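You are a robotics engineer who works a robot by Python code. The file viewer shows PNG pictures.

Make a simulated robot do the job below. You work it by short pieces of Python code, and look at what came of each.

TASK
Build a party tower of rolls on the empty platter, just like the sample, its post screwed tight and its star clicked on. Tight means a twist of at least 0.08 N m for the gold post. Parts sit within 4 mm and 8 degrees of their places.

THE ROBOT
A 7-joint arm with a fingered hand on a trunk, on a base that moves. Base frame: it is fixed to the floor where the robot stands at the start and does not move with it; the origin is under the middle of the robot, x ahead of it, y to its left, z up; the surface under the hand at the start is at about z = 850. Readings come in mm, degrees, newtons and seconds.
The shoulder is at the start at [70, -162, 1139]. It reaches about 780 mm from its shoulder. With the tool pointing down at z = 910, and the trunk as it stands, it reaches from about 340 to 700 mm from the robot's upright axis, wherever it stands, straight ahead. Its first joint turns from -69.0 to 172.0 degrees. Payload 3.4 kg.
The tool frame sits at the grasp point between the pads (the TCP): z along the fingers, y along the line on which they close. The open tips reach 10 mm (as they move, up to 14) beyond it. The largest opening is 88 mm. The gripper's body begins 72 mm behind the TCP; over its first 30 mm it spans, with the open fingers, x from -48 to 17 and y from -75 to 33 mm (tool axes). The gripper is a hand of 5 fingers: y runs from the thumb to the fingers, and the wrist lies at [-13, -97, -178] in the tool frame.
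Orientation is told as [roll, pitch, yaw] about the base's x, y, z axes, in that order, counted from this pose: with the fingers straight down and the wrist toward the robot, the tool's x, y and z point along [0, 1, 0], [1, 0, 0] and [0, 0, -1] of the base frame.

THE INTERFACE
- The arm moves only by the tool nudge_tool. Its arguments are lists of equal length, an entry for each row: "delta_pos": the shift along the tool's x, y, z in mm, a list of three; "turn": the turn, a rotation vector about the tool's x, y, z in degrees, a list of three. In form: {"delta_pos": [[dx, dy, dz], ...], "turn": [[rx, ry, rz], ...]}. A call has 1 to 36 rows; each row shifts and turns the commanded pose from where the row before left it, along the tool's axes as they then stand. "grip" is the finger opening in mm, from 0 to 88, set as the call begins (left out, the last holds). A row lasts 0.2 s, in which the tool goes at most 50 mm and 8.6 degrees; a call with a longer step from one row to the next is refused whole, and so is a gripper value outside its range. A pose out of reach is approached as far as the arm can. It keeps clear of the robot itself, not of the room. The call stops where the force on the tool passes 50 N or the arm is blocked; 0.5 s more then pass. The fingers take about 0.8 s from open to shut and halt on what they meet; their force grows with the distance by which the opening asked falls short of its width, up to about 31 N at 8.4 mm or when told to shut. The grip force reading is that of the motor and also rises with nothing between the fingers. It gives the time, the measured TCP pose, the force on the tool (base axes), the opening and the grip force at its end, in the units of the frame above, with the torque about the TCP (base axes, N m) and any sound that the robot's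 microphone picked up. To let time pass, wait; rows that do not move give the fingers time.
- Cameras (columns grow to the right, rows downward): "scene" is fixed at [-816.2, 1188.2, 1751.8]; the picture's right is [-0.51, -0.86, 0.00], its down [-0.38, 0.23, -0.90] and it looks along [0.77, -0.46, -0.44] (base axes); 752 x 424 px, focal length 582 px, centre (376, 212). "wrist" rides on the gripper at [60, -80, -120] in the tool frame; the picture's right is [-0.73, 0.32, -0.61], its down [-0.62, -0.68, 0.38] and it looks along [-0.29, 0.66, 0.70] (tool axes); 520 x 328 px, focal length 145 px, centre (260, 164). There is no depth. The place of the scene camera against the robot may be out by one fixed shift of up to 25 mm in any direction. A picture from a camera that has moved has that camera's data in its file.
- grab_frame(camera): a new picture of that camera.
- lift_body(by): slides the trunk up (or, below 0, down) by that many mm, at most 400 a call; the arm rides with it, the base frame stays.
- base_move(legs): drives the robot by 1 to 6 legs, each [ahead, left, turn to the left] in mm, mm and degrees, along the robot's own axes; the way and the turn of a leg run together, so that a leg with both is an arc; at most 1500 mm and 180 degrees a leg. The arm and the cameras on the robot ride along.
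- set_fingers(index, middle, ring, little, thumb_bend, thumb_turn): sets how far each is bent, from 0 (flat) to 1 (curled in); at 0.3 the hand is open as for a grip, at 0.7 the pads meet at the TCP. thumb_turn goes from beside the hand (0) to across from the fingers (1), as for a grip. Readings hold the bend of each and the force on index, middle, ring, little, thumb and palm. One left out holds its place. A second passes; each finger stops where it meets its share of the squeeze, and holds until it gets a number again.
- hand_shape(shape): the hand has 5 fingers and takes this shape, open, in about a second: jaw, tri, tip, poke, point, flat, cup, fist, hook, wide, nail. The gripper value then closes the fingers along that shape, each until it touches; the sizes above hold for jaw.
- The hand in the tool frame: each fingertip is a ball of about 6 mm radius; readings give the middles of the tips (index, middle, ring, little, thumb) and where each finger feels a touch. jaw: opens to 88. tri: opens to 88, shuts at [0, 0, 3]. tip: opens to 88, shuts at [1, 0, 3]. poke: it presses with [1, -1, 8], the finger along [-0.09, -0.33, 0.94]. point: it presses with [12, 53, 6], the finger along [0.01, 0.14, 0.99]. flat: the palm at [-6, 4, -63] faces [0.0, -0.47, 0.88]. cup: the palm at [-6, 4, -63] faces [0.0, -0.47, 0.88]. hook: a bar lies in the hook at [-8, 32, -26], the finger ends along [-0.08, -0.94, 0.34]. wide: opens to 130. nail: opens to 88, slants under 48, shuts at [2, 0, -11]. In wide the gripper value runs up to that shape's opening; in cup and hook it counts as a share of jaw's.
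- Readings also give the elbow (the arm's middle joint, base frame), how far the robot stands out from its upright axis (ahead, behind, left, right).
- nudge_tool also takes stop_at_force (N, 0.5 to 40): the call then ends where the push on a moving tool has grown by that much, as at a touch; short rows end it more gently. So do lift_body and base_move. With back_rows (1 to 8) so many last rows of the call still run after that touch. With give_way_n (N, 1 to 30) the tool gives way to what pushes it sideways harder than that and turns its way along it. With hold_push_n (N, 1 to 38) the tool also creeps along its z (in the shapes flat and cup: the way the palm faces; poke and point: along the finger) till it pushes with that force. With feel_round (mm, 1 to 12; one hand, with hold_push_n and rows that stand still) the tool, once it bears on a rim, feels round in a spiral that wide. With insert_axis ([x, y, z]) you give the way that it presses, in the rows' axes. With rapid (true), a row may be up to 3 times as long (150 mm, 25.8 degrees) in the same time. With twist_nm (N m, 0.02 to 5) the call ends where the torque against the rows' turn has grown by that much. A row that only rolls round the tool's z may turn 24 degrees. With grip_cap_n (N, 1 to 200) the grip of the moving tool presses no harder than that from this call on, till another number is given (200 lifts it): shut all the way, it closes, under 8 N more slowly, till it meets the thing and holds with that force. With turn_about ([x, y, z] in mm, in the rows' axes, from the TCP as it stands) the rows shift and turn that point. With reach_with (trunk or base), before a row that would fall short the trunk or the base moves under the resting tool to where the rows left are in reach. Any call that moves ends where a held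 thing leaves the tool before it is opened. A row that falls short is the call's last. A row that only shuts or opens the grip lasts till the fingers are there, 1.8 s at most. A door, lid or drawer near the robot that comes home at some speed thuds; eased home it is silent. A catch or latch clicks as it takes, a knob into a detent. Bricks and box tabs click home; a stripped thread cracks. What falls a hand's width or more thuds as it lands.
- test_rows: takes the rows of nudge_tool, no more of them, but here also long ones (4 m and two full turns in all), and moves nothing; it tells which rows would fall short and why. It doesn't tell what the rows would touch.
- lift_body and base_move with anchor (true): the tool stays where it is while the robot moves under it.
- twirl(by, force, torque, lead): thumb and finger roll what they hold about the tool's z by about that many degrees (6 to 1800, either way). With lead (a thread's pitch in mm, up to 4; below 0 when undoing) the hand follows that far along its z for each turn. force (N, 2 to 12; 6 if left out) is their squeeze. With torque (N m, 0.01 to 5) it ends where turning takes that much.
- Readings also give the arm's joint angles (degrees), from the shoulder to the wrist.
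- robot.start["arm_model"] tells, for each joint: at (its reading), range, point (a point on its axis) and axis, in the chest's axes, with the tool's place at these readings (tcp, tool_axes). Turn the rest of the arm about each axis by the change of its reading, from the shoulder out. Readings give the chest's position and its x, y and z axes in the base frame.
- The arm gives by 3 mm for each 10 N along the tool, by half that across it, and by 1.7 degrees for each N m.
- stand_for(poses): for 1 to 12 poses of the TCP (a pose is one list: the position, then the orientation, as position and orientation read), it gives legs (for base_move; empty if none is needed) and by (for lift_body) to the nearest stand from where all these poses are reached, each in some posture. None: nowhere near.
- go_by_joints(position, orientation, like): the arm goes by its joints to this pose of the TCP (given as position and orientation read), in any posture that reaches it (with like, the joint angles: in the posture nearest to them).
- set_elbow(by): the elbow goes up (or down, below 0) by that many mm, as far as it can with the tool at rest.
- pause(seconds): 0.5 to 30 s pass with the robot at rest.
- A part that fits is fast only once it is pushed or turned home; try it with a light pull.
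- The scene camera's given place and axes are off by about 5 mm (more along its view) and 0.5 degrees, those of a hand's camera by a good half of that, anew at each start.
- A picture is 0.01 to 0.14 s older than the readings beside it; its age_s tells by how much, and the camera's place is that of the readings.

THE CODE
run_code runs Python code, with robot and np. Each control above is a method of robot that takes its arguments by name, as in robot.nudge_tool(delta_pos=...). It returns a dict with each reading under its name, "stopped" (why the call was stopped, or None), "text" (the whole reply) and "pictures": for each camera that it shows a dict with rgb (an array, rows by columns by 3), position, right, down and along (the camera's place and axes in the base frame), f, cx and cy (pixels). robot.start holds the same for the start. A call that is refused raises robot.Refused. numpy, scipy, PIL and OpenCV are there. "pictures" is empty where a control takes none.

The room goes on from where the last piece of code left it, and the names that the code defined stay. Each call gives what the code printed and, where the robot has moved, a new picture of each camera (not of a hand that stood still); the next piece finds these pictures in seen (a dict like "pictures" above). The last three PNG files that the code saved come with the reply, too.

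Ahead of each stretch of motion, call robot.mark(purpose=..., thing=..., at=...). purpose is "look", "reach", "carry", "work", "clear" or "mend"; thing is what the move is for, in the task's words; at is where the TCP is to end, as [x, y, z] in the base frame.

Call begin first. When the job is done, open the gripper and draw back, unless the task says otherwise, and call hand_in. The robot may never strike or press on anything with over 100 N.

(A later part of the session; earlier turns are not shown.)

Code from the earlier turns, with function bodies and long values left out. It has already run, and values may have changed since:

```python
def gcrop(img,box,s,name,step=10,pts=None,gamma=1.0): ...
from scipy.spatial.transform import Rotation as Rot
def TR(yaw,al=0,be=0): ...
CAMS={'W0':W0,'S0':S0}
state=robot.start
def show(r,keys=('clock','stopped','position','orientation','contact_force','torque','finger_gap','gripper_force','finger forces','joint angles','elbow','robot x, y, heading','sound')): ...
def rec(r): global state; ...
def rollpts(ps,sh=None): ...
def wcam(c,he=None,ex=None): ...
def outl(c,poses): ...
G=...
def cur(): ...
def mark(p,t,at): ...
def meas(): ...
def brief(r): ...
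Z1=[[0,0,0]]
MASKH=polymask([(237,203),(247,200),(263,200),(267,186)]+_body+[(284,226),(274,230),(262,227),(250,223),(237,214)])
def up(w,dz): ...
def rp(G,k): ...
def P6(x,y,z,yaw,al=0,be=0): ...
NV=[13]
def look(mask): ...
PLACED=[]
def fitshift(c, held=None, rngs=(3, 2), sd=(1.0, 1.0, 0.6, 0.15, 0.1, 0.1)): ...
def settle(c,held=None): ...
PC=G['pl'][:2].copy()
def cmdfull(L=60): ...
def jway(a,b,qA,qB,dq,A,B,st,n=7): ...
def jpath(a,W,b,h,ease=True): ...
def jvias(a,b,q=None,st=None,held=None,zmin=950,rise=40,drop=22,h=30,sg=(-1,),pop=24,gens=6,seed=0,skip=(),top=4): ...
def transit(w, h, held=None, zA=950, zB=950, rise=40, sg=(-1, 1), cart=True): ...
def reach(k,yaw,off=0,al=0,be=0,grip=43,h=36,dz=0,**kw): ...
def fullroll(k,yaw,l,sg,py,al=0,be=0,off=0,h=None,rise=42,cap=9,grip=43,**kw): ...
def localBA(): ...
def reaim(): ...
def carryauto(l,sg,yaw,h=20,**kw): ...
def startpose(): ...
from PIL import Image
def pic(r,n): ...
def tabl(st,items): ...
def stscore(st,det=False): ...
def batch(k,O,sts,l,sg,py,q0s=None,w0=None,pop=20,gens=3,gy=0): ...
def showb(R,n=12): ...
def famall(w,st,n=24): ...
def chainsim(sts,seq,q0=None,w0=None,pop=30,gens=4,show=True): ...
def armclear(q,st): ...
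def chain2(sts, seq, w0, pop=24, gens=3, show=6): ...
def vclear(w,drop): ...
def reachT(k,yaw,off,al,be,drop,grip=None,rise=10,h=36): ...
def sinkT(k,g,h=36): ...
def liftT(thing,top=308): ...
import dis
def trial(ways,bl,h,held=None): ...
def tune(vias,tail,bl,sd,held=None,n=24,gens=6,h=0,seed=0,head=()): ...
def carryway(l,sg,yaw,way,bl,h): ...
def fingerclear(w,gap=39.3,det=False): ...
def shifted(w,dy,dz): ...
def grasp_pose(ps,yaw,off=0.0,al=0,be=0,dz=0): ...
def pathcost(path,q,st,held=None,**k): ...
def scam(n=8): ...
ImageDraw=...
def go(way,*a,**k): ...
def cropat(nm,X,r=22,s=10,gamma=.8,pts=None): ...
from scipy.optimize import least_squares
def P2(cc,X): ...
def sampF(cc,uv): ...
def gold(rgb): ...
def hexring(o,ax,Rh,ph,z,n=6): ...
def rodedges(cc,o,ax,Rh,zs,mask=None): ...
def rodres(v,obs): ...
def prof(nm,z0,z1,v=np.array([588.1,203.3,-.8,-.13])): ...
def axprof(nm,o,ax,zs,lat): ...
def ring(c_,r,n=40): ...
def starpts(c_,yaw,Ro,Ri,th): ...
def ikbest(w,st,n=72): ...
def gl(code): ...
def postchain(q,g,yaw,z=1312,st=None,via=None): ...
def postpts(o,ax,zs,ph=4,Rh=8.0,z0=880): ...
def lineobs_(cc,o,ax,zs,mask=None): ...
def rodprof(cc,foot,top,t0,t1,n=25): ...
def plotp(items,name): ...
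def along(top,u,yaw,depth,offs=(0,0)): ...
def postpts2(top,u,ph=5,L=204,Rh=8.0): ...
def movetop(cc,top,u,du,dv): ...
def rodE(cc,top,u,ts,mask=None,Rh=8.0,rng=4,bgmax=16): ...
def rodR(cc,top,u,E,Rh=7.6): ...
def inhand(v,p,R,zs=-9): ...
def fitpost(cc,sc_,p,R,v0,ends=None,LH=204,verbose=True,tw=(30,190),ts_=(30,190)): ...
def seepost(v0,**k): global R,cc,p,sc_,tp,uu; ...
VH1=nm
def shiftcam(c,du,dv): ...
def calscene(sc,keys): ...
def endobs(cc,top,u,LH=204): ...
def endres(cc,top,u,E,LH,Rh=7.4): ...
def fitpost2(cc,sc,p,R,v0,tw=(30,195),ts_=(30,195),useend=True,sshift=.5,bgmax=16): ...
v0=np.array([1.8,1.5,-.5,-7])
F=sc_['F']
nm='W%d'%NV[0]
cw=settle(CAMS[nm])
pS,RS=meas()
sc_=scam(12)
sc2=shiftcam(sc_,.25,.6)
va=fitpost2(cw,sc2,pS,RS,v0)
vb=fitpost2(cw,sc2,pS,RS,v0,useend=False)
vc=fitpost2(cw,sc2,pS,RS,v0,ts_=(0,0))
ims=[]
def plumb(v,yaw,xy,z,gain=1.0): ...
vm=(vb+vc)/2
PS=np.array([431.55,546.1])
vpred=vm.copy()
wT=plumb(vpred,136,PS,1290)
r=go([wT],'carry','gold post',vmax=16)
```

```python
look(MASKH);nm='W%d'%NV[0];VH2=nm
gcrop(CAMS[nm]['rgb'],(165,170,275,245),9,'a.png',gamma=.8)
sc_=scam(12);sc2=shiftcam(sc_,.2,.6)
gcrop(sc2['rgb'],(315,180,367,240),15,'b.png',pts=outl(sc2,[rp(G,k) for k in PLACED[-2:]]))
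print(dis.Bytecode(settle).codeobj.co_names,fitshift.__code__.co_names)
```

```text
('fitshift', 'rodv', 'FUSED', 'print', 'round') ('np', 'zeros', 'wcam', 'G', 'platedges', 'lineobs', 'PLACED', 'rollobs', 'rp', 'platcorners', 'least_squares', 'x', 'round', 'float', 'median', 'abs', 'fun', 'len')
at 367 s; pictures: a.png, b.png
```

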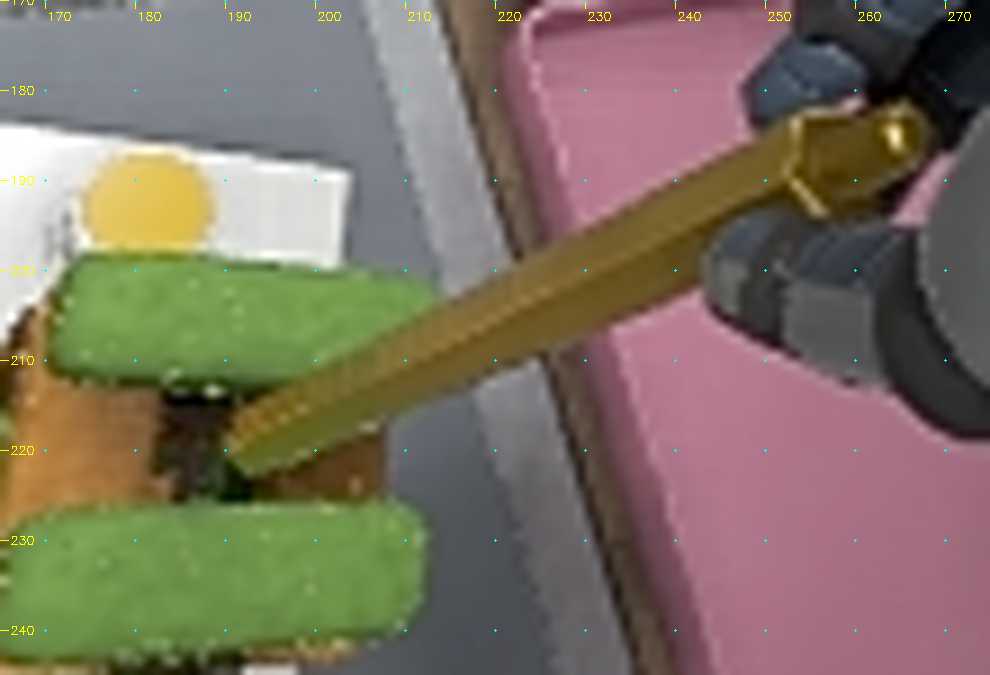

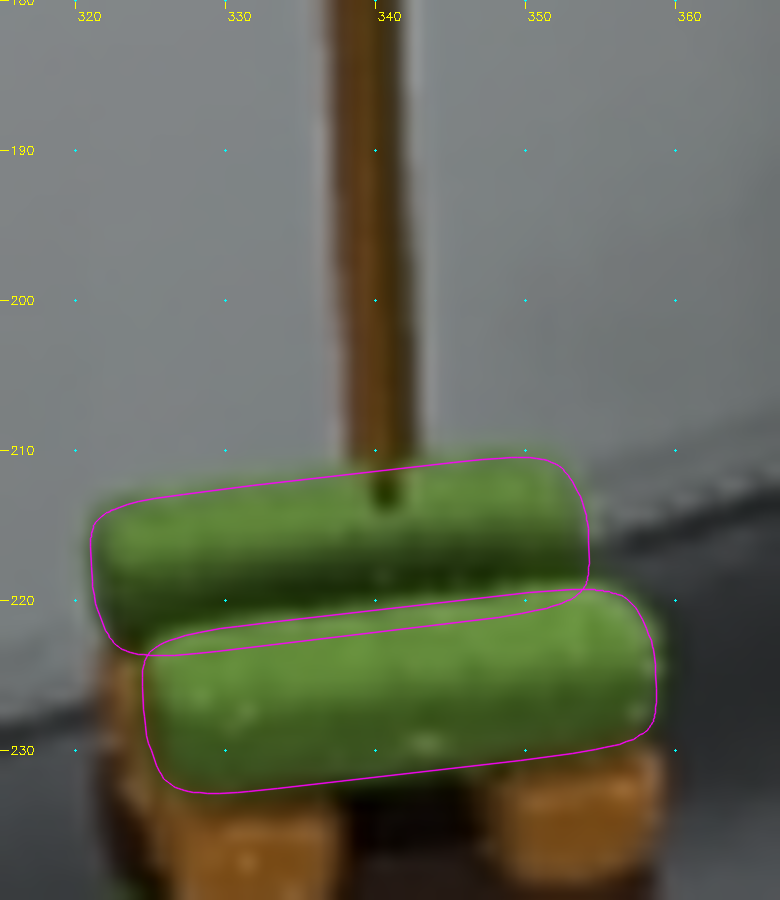

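```python
import cv2
def postmask(c,v,p,R,extra=3):
    t_,u=inhand(v,p,R);Rr=Rot.align_vectors([u],[[0,0,1]])[0].as_matrix();Pj=P2(c,np.r_[t_+ring(np.zeros(3),8,20)@Rr.T,t_-u*206+ring(np.zeros(3),8,20)@Rr.T])
    m=np.zeros(c['rgb'].shape[:2],np.uint8);cv2.fillConvexPoly(m,cv2.convexHull(Pj.round().astype(np.int32)),1);return cv2.dilate(m,np.ones((2*extra+1,2*extra+1),np.uint8))>0
def postlook(v0,new=True,**k):
    global cw,sc2,pS,RS,nm
    if new: look(MASKH);nm='W%d'%NV[0];sc2=shiftcam(scam(12),.2,.6)
    c=CAMS[nm];c['mask']=MASKH|postmask(wcam(c),v0,*c['tcp']);cw=settle(c);pS,RS=meas()
    return fitpost2(cw,sc2,pS,RS,v0,**k)
vb=postlook(vpred*[1,1,1,1,0,1,1,1],new=False,useend=False,tw=(30,110),ts_=(30,195))
t_,u=inhand(vb,pS,RS)
def showend(t_,u,name='a.png'):
    Rr=Rot.align_vectors([u],[[0,0,1]])[0].as_matrix()
    pts=np.r_[t_-u*204+ring(np.zeros(3),7.4,40)@Rr.T,t_-u*213.5+ring(np.zeros(3),2.5,16)@Rr.T,t_+ring(np.zeros(3),7.4,40)@Rr.T]
    side=[]
    for L_ in range(0,205,6):
        rg=t_-u*L_+ring(np.zeros(3),7.4,60)@Rr.T;a,b=P2(cw,[t_-u*L_,t_-u*(L_+2)]);n=np.array([-(b-a)[1],(b-a)[0]]);e=P2(cw,rg)@n;side+=[rg[e.argmax()],rg[e.argmin()]]
    im1=cropat(cw,t_-u*170,r=18,s=16,pts=np.r_[pts,side],gamma=.7);im2=cropat(cw,t_-u*15,r=18,s=16,pts=np.r_[pts,side],gamma=.7);Image.fromarray(np.hstack([im1,im2])).save(name)
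showend(t_,u)
F=sc2['F'];ax_=P2(sc2,[[*PS,z] for z in np.arange(1060,1300,1.)])
for vv in(160,180,200,207):
    row=F[vv,328:352,2];bg=np.linspace(row[:3].mean(),row[-3:].mean(),len(row));d=np.clip(bg-row,0,None);d[d<4]=0
    print(vv,'centroid %.2f  socket axis %.2f'%((d*np.arange(328,352)).sum()/d.sum(),np.interp(vv,ax_[::-1,1],ax_[::-1,0])))
print([F[213,u_x].round(0).astype(int).tolist() for u_x in range(337,345)],np.interp(213,ax_[::-1,1],ax_[::-1,0]))
```

```text
view offset [-0.05 -1.27 -0.27 -0.02  0.05  0.01] (0.11, [46, 28, 24], [41, 105, 69])
fit [  1.52   2.8    1.3   -6.11  -0.28   7.34   6.07 204.  ] 30 66 0 rms 0.17 top [ 432.1  545.6 1298.1] tip [ 429.1  545.1 1084.6] tilt [0.81 0.13]
160 centroid 337.77  socket axis 337.62
180 centroid 338.76  socket axis 338.27
200 centroid 339.65  socket axis 338.92
207 centroid 339.94  socket axis 339.15
[[96, 132, 60], [96, 130, 60], [89, 118, 53], [47, 69, 10], [64, 88, 27], [101, 132, 65], [96, 131, 61], [92, 127, 56]] 339.3460331764962
at 367 s; pictures: a.png
```

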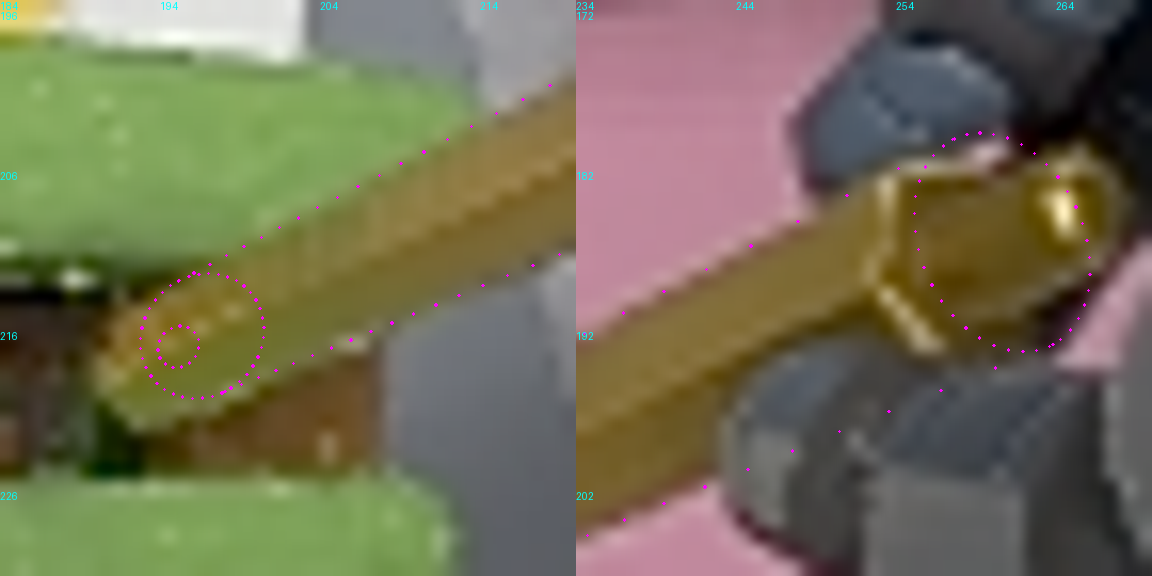

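```python
print(cw['position'],pS,t_,u)
for z in(1110,1094,1084,1072,1047): print(z,P2(cw,[*PS,z])[0].round(1),P2(sc2,[*PS,z])[0].round(1))
print(P2(cw,t_-204*u),P2(sc2,t_-213.5*u),P2(sc2,t_-204*u))
pts=np.r_[[[*PS,z] for z in np.arange(1047,1300,4.)],ring(np.r_[PS,1094],7.4)]
allp=np.concatenate([np.asarray(x_) for x_ in [outl(cw,[rp(G,k) for k in PLACED[-4:]])]]) if False else None
gcrop(cw['rgb'],(160,190,220,250),15,'a.png',pts=outl(cw,[rp(G,k) for k in PLACED[-4:]]),gamma=.8)
Image.fromarray(cropat(cw,[*PS,1094],r=24,s=16,pts=pts,gamma=.8)).save('b.png')
```

```text
[ 454.81225969  441.82854389 1409.2195646 ] [ 435.06227149  544.66789036 1288.99706168] [ 432.06559409  545.60829614 1298.12087385] [0.01408967 0.00234524 0.99989799]
1110 [199.6 216.2] [339.1 204.6]
1094 [196.9 217.5] [339.2 210. ]
1084 [195.3 218.3] [339.4 213.4]
1072 [193.4 219.3] [339.5 217.4]
1047 [189.9 221. ] [339.8 225.7]
[[196.19433608 216.45681543]] [[340.10987726 213.44326567]] [[339.97683304 210.22593665]]
at 367 s; pictures: a.png, b.png
```

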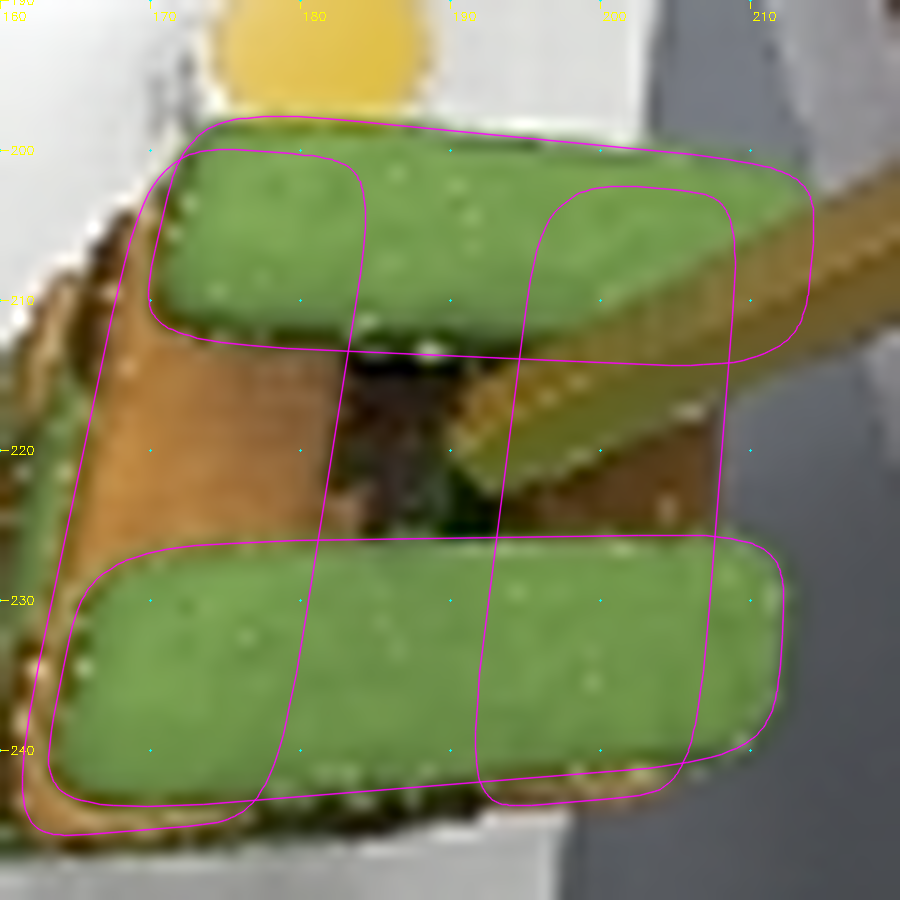

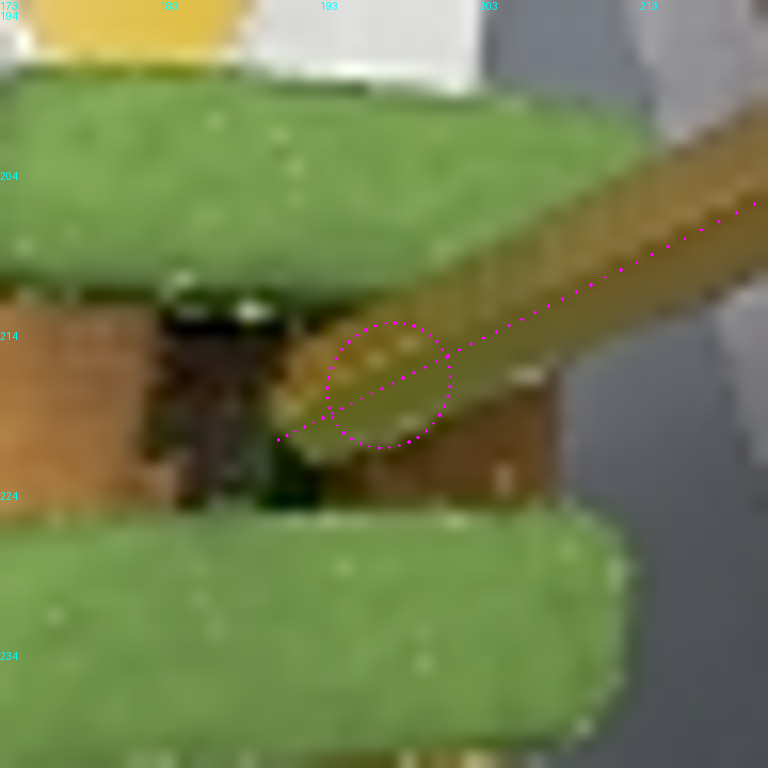

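```python
def shiftw(d,purpose='carry',thing='gold post',**k):
    p,R=meas();mark(purpose,thing,p+np.array(d));r=rec(robot.nudge_tool(delta_pos=[[float(x) for x in R.T@np.array(d,float)]],turn=Z1,**k));brief(r);return r
def sceneoff(rows):
    F=sc2['F'];ax_=P2(sc2,[[*PS,z] for z in np.arange(860,1300,1.)]);out=[]
    for vv in rows:
        a0=np.interp(vv,ax_[::-1,1],ax_[::-1,0]);us=np.arange(int(a0)-8,int(a0)+10);row=F[vv,us,2];bg=np.linspace(row[:3].mean(),row[-3:].mean(),len(row));d=np.clip(bg-row,0,None);d[d<4]=0
        out.append((vv,round(((d*us).sum()/d.sum()-.13-a0)*2.62,1)))
    return out
print(sceneoff((150,160,180,200,207)))
r=shiftw([1.3,2.8,0])
look(MASKH);nm='W%d'%NV[0];sc2=shiftcam(scam(12),.2,.6);c=CAMS[nm];c['mask']=MASKH|postmask(wcam(c),vb,*c['tcp'],extra=4);cw=settle(c);pS,RS=meas();print(pS,sceneoff((150,160,180,200,207)))
def hexpts(c_,ph,Rh=8.1):
    H_=hexring(c_,np.array([0,0,1.]),Rh,ph,c_[2]);s=np.linspace(0,1,6)[:,None,None];return (H_*(1-s)+np.roll(H_,1,0)*s).reshape(-1,3)
pts=np.r_[[[*PS,z] for z in np.arange(1092,1300,4.)],hexpts(np.r_[PS,1092],-85),hexpts(np.r_[PS,1296],-85)]
Image.fromarray(np.hstack([cropat(cw,[*PS,1120],r=16,s=18,pts=pts,gamma=.8),cropat(cw,[*PS,1280],r=16,s=18,pts=pts,gamma=.8)])).save('b.png')
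```

```text
[(150, np.float64(-0.4)), (160, np.float64(0.1)), (180, np.float64(0.9)), (200, np.float64(1.6)), (207, np.float64(1.7))]
clock: 367.7 | stopped: None | position: [437.8, 547.8, 1288.3] | orientation: [0.3, -2.2, 136.2] | contact_force: [0.0, 0.2, -0.9] | finger_gap: 6.9 | gripper_force: 9.2 | finger forces: [4.5, 4.3, 0.0, 0.0, 6.6, 0.1]
view offset [-0.31 -1.11  0.54 -0.08  0.04  0.05] (0.12, [53, 28, 23], [39, 106, 68])
[ 436.29219405  548.07588898 1288.91928338] [(150, np.float64(-4.3)), (160, np.float64(-3.7)), (180, np.float64(-2.6)), (200, np.float64(-1.7)), (207, np.float64(-1.2))]
at 368 s; pictures: scene, wrist, b.png
```

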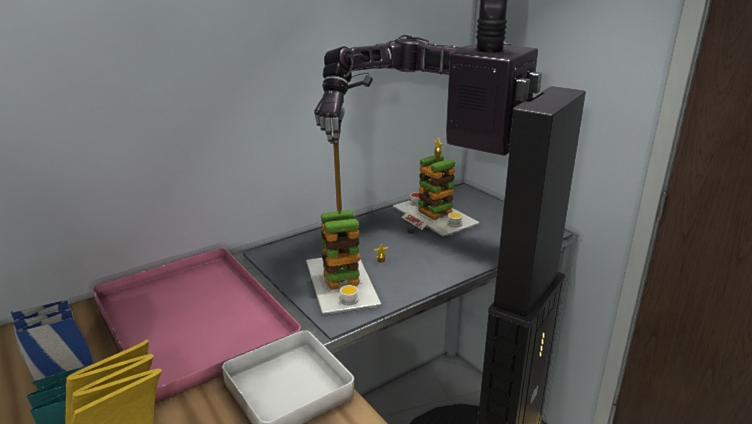

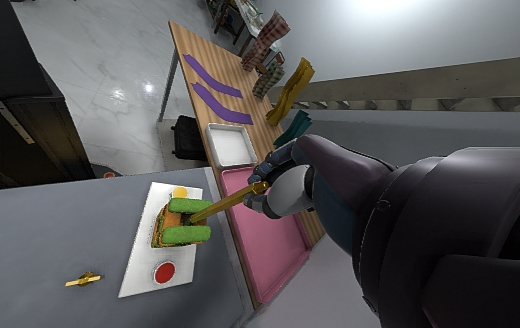

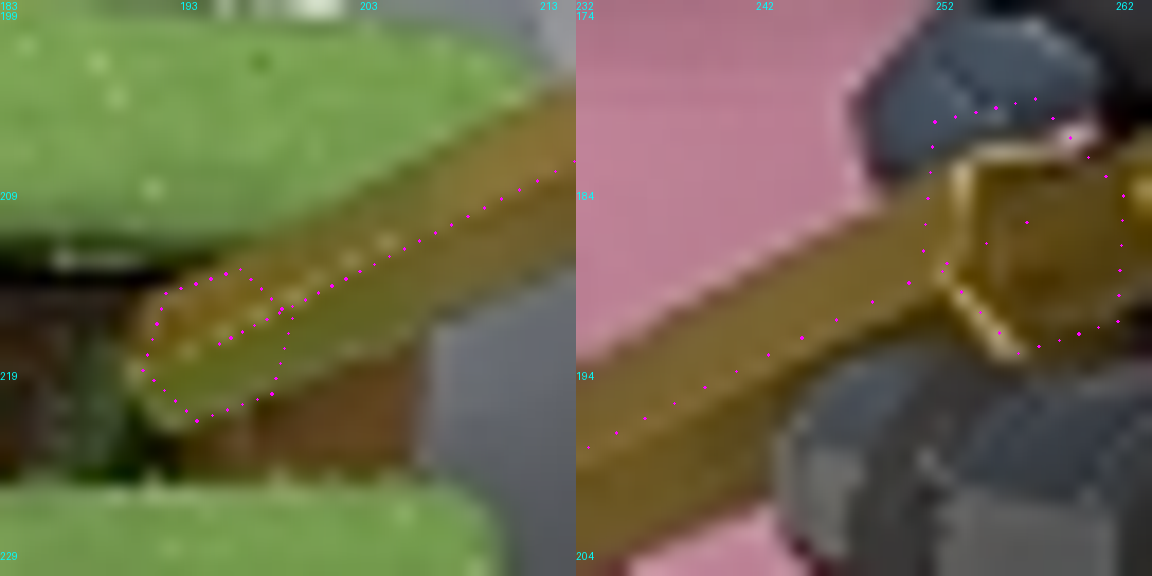

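```python
c0=cur();mark('carry','gold post',up(c0,-178)[:3])
r=rec(robot.lift_body(by=-178.,stop_at_force=3));show(r);print(r['fingertips'],r.get('touch'))
look(MASKH);nm='W%d'%NV[0];sc2=shiftcam(scam(12),.2,.6);c=CAMS[nm];c['mask']=MASKH|postmask(wcam(c),vb,*c['tcp'],extra=4);cw=settle(c);pS,RS=meas();print(pS,sceneoff((207,)))
zt=pS[2]+7
pts=np.r_[[[*PS,z] for z in np.arange(960,zt,4.)],hexpts(np.r_[PS,zt],-85),hexpts(np.r_[PS,1072],-85),hexpts(np.r_[PS,1040],-85)]
Image.fromarray(cropat(cw,[*PS,1085],r=32,s=14,pts=pts,gamma=.8)).save('b.png')
Image.fromarray(cropat(sc2,[*PS,1000],r=55,s=8,pts=[[*PS,z] for z in np.arange(880,zt,10.)],gamma=.7)).save('a.png')
```

```text
clock: 379.4 | stopped: None | position: [436.1, 547.6, 1110.8] | orientation: [0.3, -2.3, 136.1] | contact_force: [-0.3, -0.9, -0.5] | torque: [0.0, 0.01, -0.03] | finger_gap: 9.0 | gripper_force: 9.3 | finger forces: [4.9, 4.0, 0.1, 0.0, 6.8, 0.1] | joint angles: [88.1, 10.2, -84.9, 95.5, -72.6, 60.1, 150.0] | elbow: [584.4, 233.4, 1259.4] | robot x, y, heading: [158.1, 244.3, 25.0]
[[6.1, 9.8, 3.0], [-8.2, 7.6, 3.0], [-21.6, -3.1, -54.1], [-30.8, -4.7, -60.2], [1.0, -10.7, 1.9]] [[6.2, 6.5, 2.2], [-4.9, 3.7, 2.9], None, None, [1.0, -5.8, 2.2]]
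view offset [ 0.21 -0.16 -0.78 -0.07 -0.   -0.09] (0.13, [17, 23], [19, 13, 94, 18, 85, 106])
[ 436.13162502  548.73755455 1110.34384269] [(207, np.float64(-5.4))]
at 379 s; pictures: scene, wrist, b.png, a.png
```

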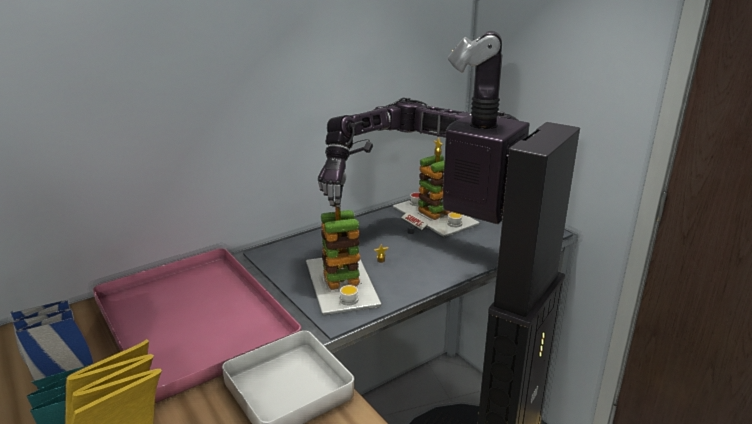

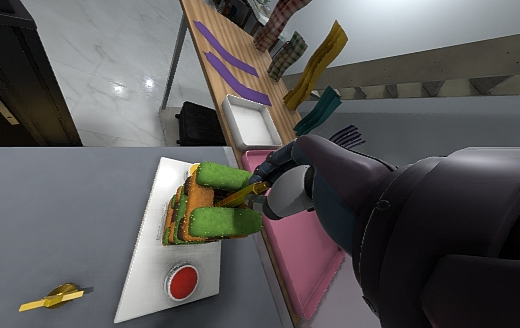

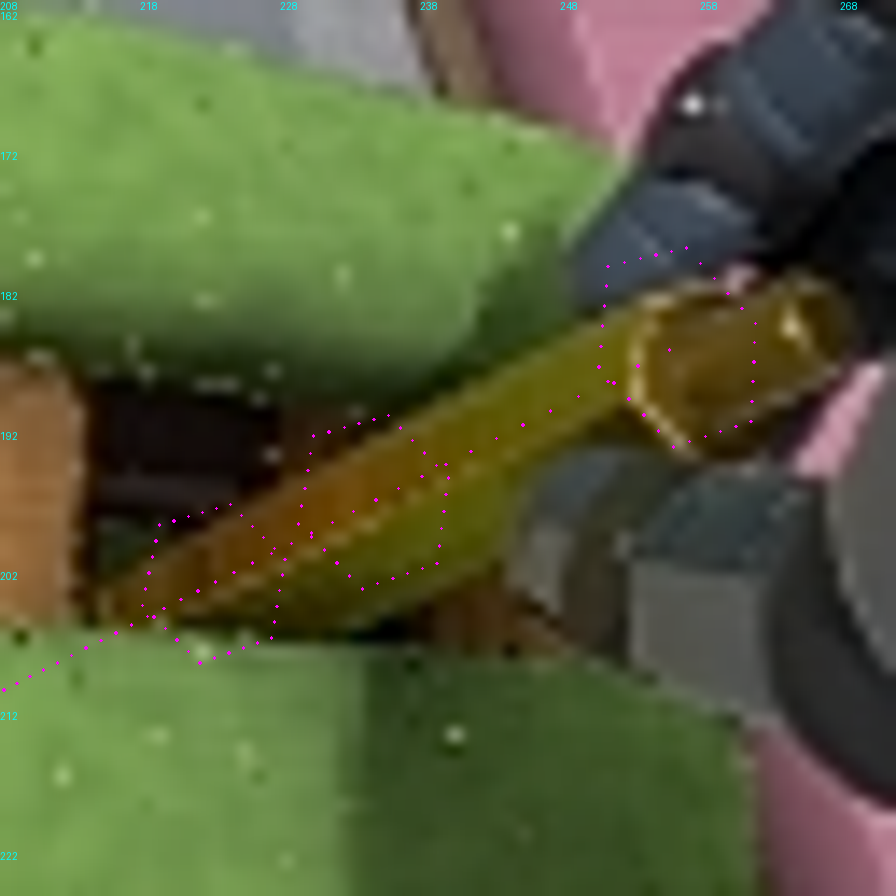

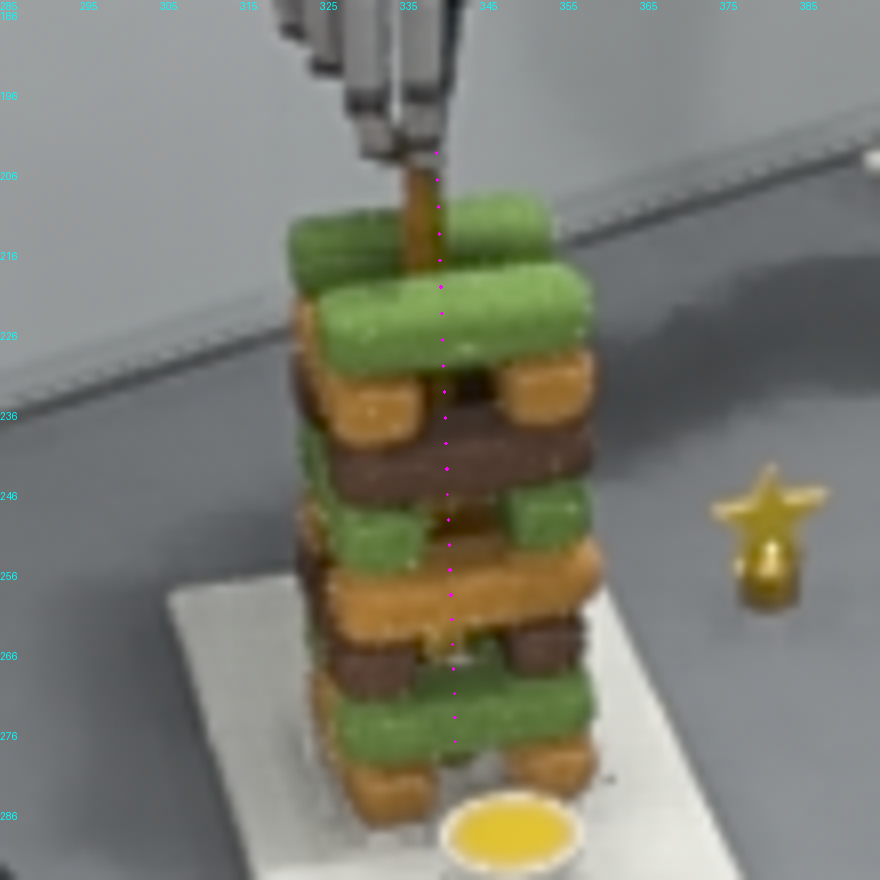

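```python
F=sc2['F'];ax_=P2(sc2,[[*PS,z] for z in np.arange(860,1300,1.)])
for vv in(207,212,215,232,248,250,262,263,264,265,266,267):
    a0=np.interp(vv,ax_[::-1,1],ax_[::-1,0]);z0=np.interp(vv,ax_[::-1,1],np.arange(860,1300,1.)[::-1])
    print(vv,'z %.0f axis %.2f'%(z0,a0),' '.join('%d:%d,%d,%d'%(u_x,*F[vv,u_x]) for u_x in range(334,346)))
gcrop(sc2['rgb'],(322,225,362,290),15,'a.png',gamma=.6,pts=outl(sc2,[rp(G,k) for k in PLACED[2:8]]))
ts=np.arange(1020,1100,10.);ims=[]
for z in ts:
    c_=np.r_[PS,z];d=c_-cw['position'];az=np.arctan2(d[1],d[0]);l=np.array([-np.sin(az),np.cos(az),0]);s=np.arange(-14,14,.05)
    ims.append(np.repeat(sampF(cw,P2(cw,c_+s[:,None]*l))[None],40,0))
im=Image.fromarray((255*(np.vstack(ims[::-1])/255)**.6).astype(np.uint8)).resize((1120,640));d=ImageDraw.Draw(im)
for x in range(-12,13,2): d.line([((x+14)*40,0),((x+14)*40,10)],fill='white');d.text(((x+14)*40,12),str(x),fill='white');d.line([((x+14)*40,630),((x+14)*40,640)],fill='white')
d.line([(560,0),(560,640)],fill=(255,0,255));im.save('b.png');print(l,ts[::-1])
```

```text
207 z 1103 axis 339.15 334:123,120,118 335:91,80,72 336:59,43,31 337:52,39,25 338:43,36,25 339:56,54,47 340:103,104,101 341:127,130,131 342:124,128,130 343:122,126,128 344:121,125,127 345:120,125,127
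212 z 1088 axis 339.31 334:67,69,48 335:74,60,35 336:80,53,21 337:81,53,14 338:70,53,9 339:58,56,8 340:65,76,26 341:99,122,67 342:93,124,63 343:91,125,60 344:98,133,65 345:97,132,62
215 z 1079 axis 339.41 334:48,55,20 335:62,54,20 336:64,42,8 337:69,43,7 338:59,42,3 339:43,38,0 340:51,58,15 341:68,85,40 342:59,83,35 343:61,87,37 344:62,87,37 345:60,85,35
232 z 1028 axis 339.97 334:54,54,16 335:51,49,13 336:47,46,11 337:36,36,3 338:32,34,2 339:31,34,3 340:29,33,3 341:24,27,2 342:19,22,2 343:18,20,4 344:14,15,0 345:17,15,0
248 z 978 axis 340.49 334:39,30,16 335:36,27,13 336:38,29,14 337:47,37,20 338:54,40,22 339:50,34,16 340:50,34,15 341:59,43,25 342:54,38,21 343:47,30,15 344:46,31,16 345:46,34,18
250 z 972 axis 340.55 334:55,69,31 335:51,65,28 336:46,59,23 337:50,57,22 338:53,51,18 339:42,31,2 340:37,23,0 341:40,26,4 342:32,18,0 343:33,18,2 344:35,20,4 345:32,19,3
262 z 933 axis 340.95 334:132,81,24 335:130,79,23 336:130,79,24 337:128,78,22 338:124,75,19 339:127,77,21 340:134,85,29 341:130,81,25 342:123,75,21 343:126,79,25 344:126,80,27 345:120,75,24
263 z 930 axis 340.98 334:124,75,19 335:126,77,22 336:130,81,26 337:128,80,25 338:129,82,26 339:128,81,25 340:133,87,31 341:128,82,28 342:125,82,30 343:127,87,37 344:137,99,51 345:117,81,36
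264 z 927 axis 341.01 334:129,83,31 335:130,85,34 336:128,84,34 337:128,85,34 338:143,101,47 339:132,91,36 340:121,81,28 341:111,74,22 342:105,72,25 343:83,55,13 344:81,58,19 345:67,46,12
265 z 923 axis 341.04 334:117,79,37 335:114,78,38 336:98,63,23 337:86,53,9 338:109,77,28 339:127,95,43 340:100,70,20 341:92,65,18 342:89,67,25 343:50,36,1 344:37,29,0 345:35,31,5
266 z 920 axis 341.08 334:65,37,11 335:62,36,12 336:55,30,4 337:51,28,0 338:89,66,25 339:96,73,27 340:85,63,18 341:73,53,13 342:75,61,26 343:40,34,6 344:30,32,6 345:38,43,19
267 z 917 axis 341.11 334:49,30,16 335:48,29,16 336:48,31,15 337:43,28,4 338:76,60,28 339:77,60,24 340:68,52,16 341:67,53,23 342:76,67,42 343:50,47,25 344:34,37,15 345:41,47,23
[-0.97222763 -0.23403724  0.        ] [1090. 1080. 1070. 1060. 1050. 1040. 1030. 1020.]
at 379 s; pictures: a.png, b.png
```

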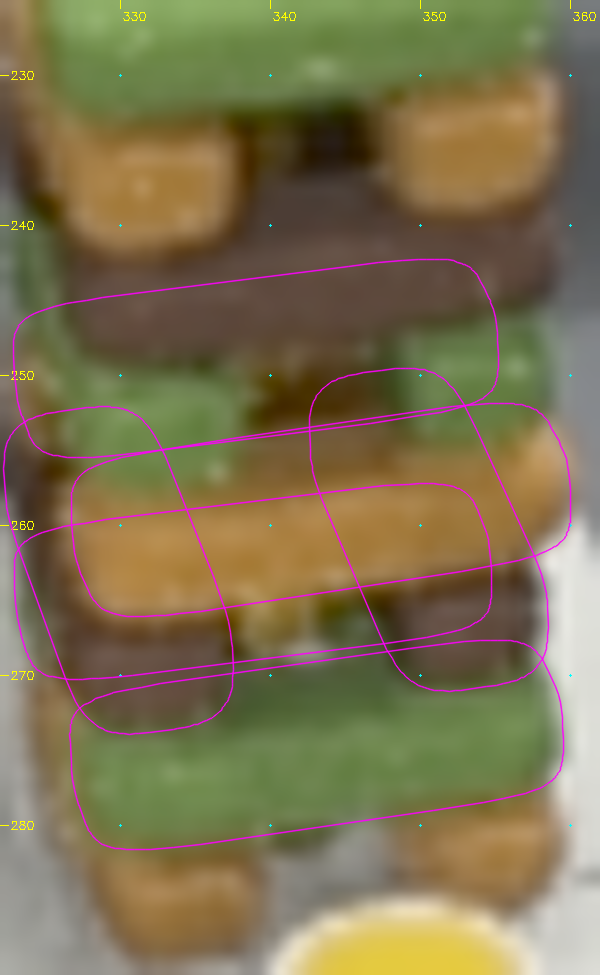

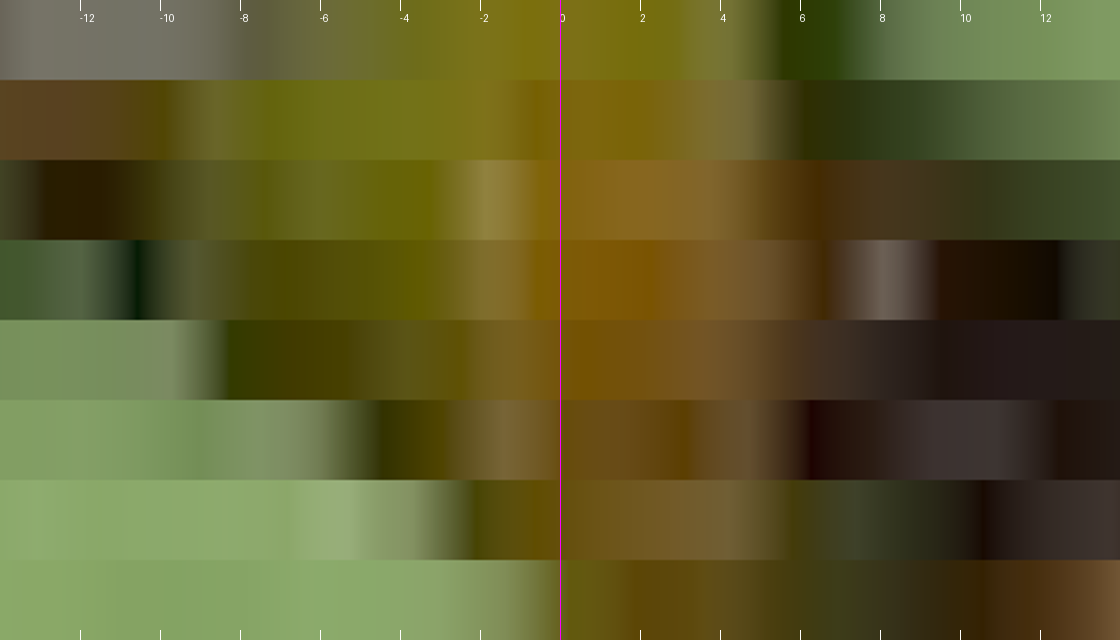

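```python
tips=np.array(state['fingertips']);pts=[]
for t_ in tips[[0,1,4]]:
    c_=pS+RS@t_;pts+=[c_+5.7*(np.cos(a)*sc2['right']+np.sin(a)*sc2['down']) for a in np.linspace(0,6.28,24)]
pts+=[pS+RS@np.array([2,1,z]) for z in range(3,40,4)]
Image.fromarray(cropat(sc2,pS,r=14,s=30,pts=pts,gamma=.9)).save('a.png')
print(P2(sc2,pS+RS@np.array([2,1,3.])),pS+RS@np.array([2,1,3.]),state['position'],G['sc'],G['he'])
pts=[]
for t_ in tips[[0,1,4]]:
    c_=pS+RS@t_;pts+=[c_+5.7*(np.cos(a)*cw['right']+np.sin(a)*cw['down']) for a in np.linspace(0,6.28,24)]
Rr=RS;pts=np.r_[pts,(hexpts(np.array([2,1,-7.]),-100)*[1,1,1])@RS.T+pS]
Image.fromarray(cropat(cw,pS,r=20,s=20,pts=pts,gamma=.7)).save('b.png')
```

```text
[[338.03526288 205.32490416]] [ 433.930678    548.06161368 1107.39444679] [436.1, 547.6, 1110.8] [-13.25267085 -11.71256099  12.19882196  -0.10538213  -0.39299524   0.35109501] [ 0.90439739 -1.37642172 -3.00365379 -0.01386599  0.23651257 -0.21848418]
at 379 s; pictures: a.png, b.png
```

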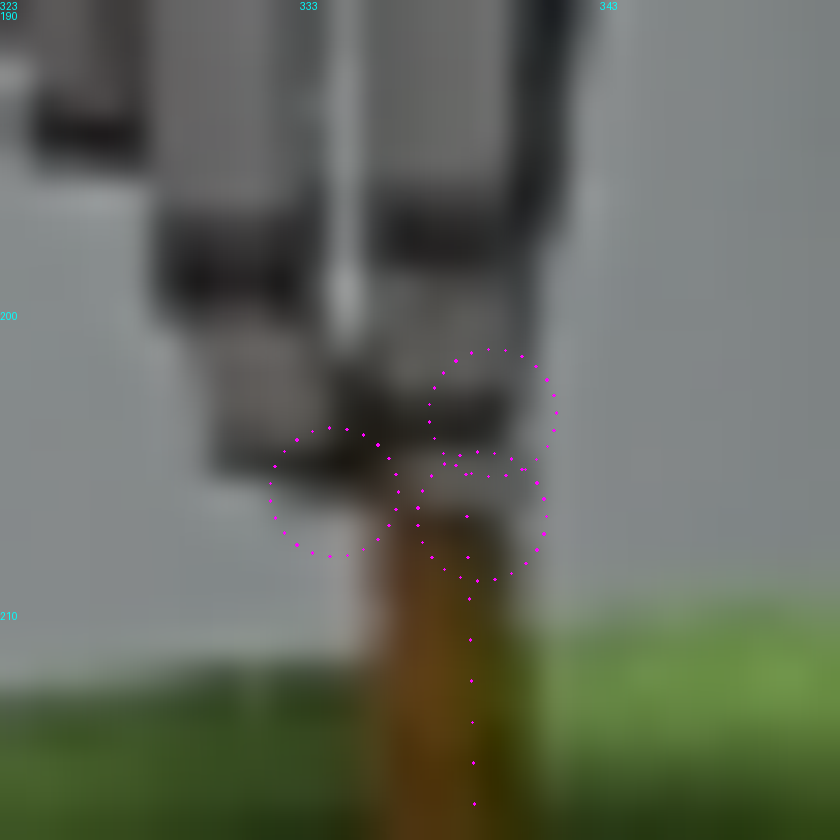

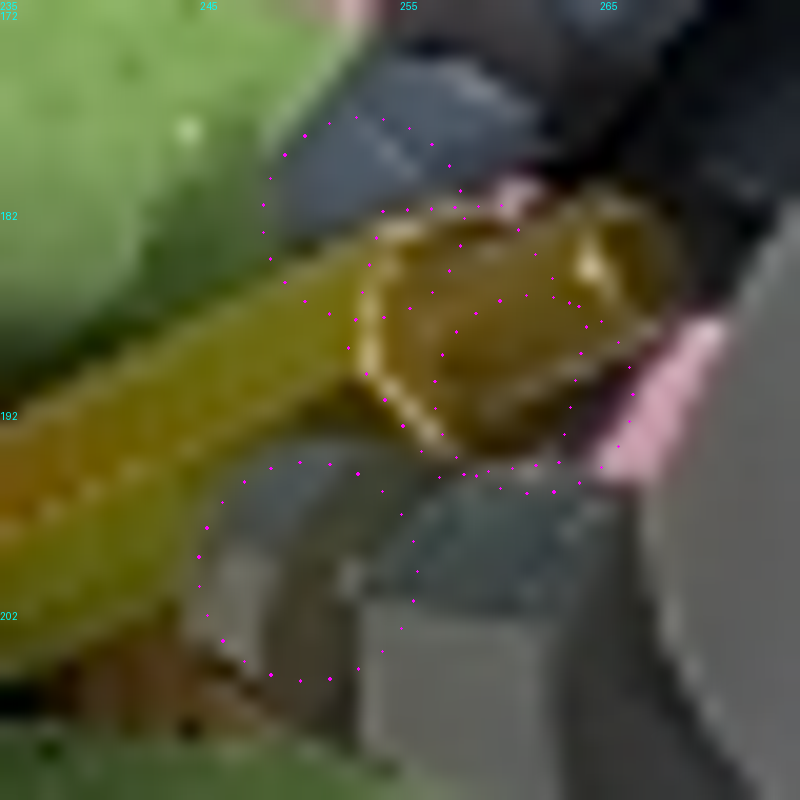

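```python
print([k for k in CAMS if k[0]=='S'])
ims=[]
for k in [k for k in CAMS if k[0]=='S'][:2]:
    c_=dict(sc2);c_['F']=CAMS[k]['F'];c_['rgb']=CAMS[k]['rgb']
    ims.append(cropat(c_,[*PS,882],r=10,s=28,gamma=1.3,pts=np.r_[ring(np.r_[PS,887],10),ring(np.r_[PS,872],10),[[*PS,z] for z in range(872,930,5)]]))
    for vv in range(273,283): print(k,vv,' '.join('%d:%d'%(u_x,CAMS[k]['F'][vv,u_x].mean()) for u_x in range(335,349)))
Image.fromarray(np.hstack(ims)).save('a.png');print(P2(sc2,[[*PS,887],[*PS,880],[*PS,872]]))
```

```text
['S0']
S0 273 335:197 336:199 337:202 338:202 339:202 340:201 341:203 342:203 343:202 344:203 345:202 346:200 347:200 348:200
S0 274 335:196 336:197 337:200 338:182 339:151 340:119 341:109 342:108 343:134 344:184 345:202 346:200 347:199 348:199
S0 275 335:198 336:198 337:184 338:111 339:95 340:129 341:100 342:67 343:87 344:151 345:202 346:202 347:201 348:200
S0 276 335:194 336:196 337:183 338:95 339:71 340:82 341:83 342:70 343:80 344:127 345:201 346:203 347:201 348:201
S0 277 335:194 336:195 337:182 338:107 339:95 340:135 341:163 342:125 343:106 344:115 345:201 346:202 347:198 348:199
S0 278 335:189 336:189 337:178 338:109 339:90 340:97 341:103 342:96 343:102 344:110 345:198 346:202 347:199 348:199
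S0 279 335:185 336:186 337:184 338:106 339:86 340:84 341:80 342:86 343:97 344:107 345:194 346:197 347:194 348:195
S0 280 335:186 336:186 337:183 338:112 339:85 340:79 341:77 342:86 343:102 344:129 345:194 346:198 347:196 348:197
S0 281 335:188 336:187 337:184 338:160 339:122 340:102 341:101 342:121 343:148 344:187 345:200 346:199 347:198 348:198
S0 282 335:190 336:189 337:186 338:183 339:188 340:190 341:192 342:194 343:193 344:196 345:195 346:198 347:199 348:198
[[341.40604305 276.0922426 ]
 [341.47488095 278.20055148]
 [341.55324309 280.60056089]]
at 379 s; pictures: a.png
```

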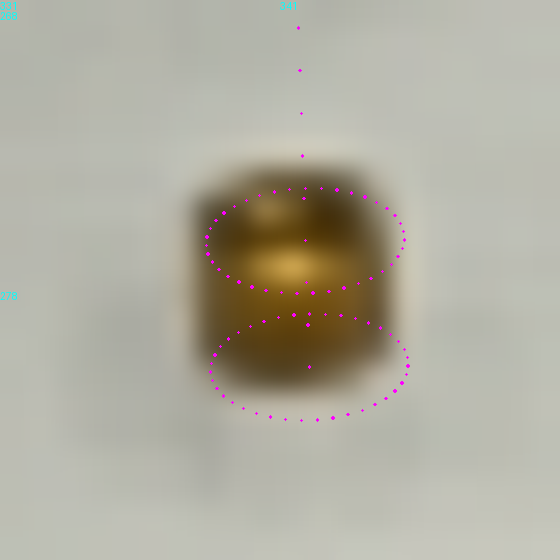

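```python
def insee(name='b.png',ph=-85):
    global cw,sc2,pS,RS,nm
    look(MASKH);nm='W%d'%NV[0];sc2=shiftcam(scam(8),-.2,0);c=CAMS[nm];c['mask']=MASKH|postmask(wcam(c),vb,*c['tcp'],extra=5);cw=settle(c);pS,RS=meas();print(nm,pS.round(1))
    return cw
c0=cur();mark('carry','gold post',up(c0,-22)[:3])
r=rec(robot.lift_body(by=-25.,stop_at_force=3));show(r);print(r['fingertips'],r.get('touch'),r.get('mean force'),r.get('sound'))
print(r['text'][:600])
insee()
Image.fromarray(cropat(cw,pS,r=24,s=18,pts=hexpts(np.array([2,1,-7.]),-100)@RS.T+pS,gamma=.7)).save('b.png')
Image.fromarray(cropat(sc2,[*PS,1000],r=55,s=8,pts=[[*PS,z] for z in np.arange(880,1110,10.)],gamma=.7)).save('a.png')
```

```text
clock: 381.3 | stopped: the force on the tool changed by as much as was asked; the commanded pose is now the measured one | position: [437.2, 549.4, 1095.0] | orientation: [0.3, -2.2, 136.1] | contact_force: [-1.2, -0.1, -1.1] | torque: [-0.03, -0.01, -0.01] | finger_gap: 9.7 | gripper_force: 9.0 | finger forces: [5.1, 3.9, 0.0, 0.0, 6.9, 0.1] | joint angles: [89.0, 10.2, -85.2, 95.5, -71.8, 59.9, 150.0] | elbow: [584.0, 236.4, 1244.6] | robot x, y, heading: [158.1, 244.3, 25.0]
[[5.6, 9.7, 1.8], [-8.2, 7.6, 3.0], [-21.6, -3.1, -54.1], [-30.8, -4.7, -60.2], [1.0, -10.7, 1.9]] [[4.5, 7.3, 1.4], [-4.2, 4.5, 2.9], None, None, [0.0, -6.4, 1.7]] None None
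clock: 381.3
position: [437.2, 549.4, 1095.0]
orientation: [0.3, -2.2, 136.1]
contact_force: [-1.2, -0.1, -1.1]
torque: [-0.03, -0.01, -0.01]
finger_gap: 9.7
gripper_force: 9.0
shape: tri
bend: [0.67, 0.69, 1.0, 1.0, 0.65, 1.0]
finger forces: [5.1, 3.9, 0.0, 0.0, 6.9, 0.1]
fingertips: [[5.6, 9.7, 1.8], [-8.2, 7.6, 3.0], [-21.6, -3.1, -54.1], [-30.8, -4.7, -60.2], [1.0, -10.7, 1.9]]
touch: [[4.5, 7.3, 1.4], [-4.2, 4.5, 2.9], -, -, [0.0, -6.4, 1.7]]
joint angles: [89.0, 10.2, -85.2, 95.5, -71.8, 59.9, 150.0]
elbow: [584.0, 236.4, 1244.6]
trunk travel left (down, up): [-737.0, 203.0]
robot x, y, 
view offset [-0.48 -0.81 -1.08 -0.05 -0.01 -0.08] (0.16, [10, 23], [17, 17, 86, 21, 83, 106])
W121 [ 436.   549.2 1094. ]
at 381 s; pictures: scene, wrist, b.png, a.png
```

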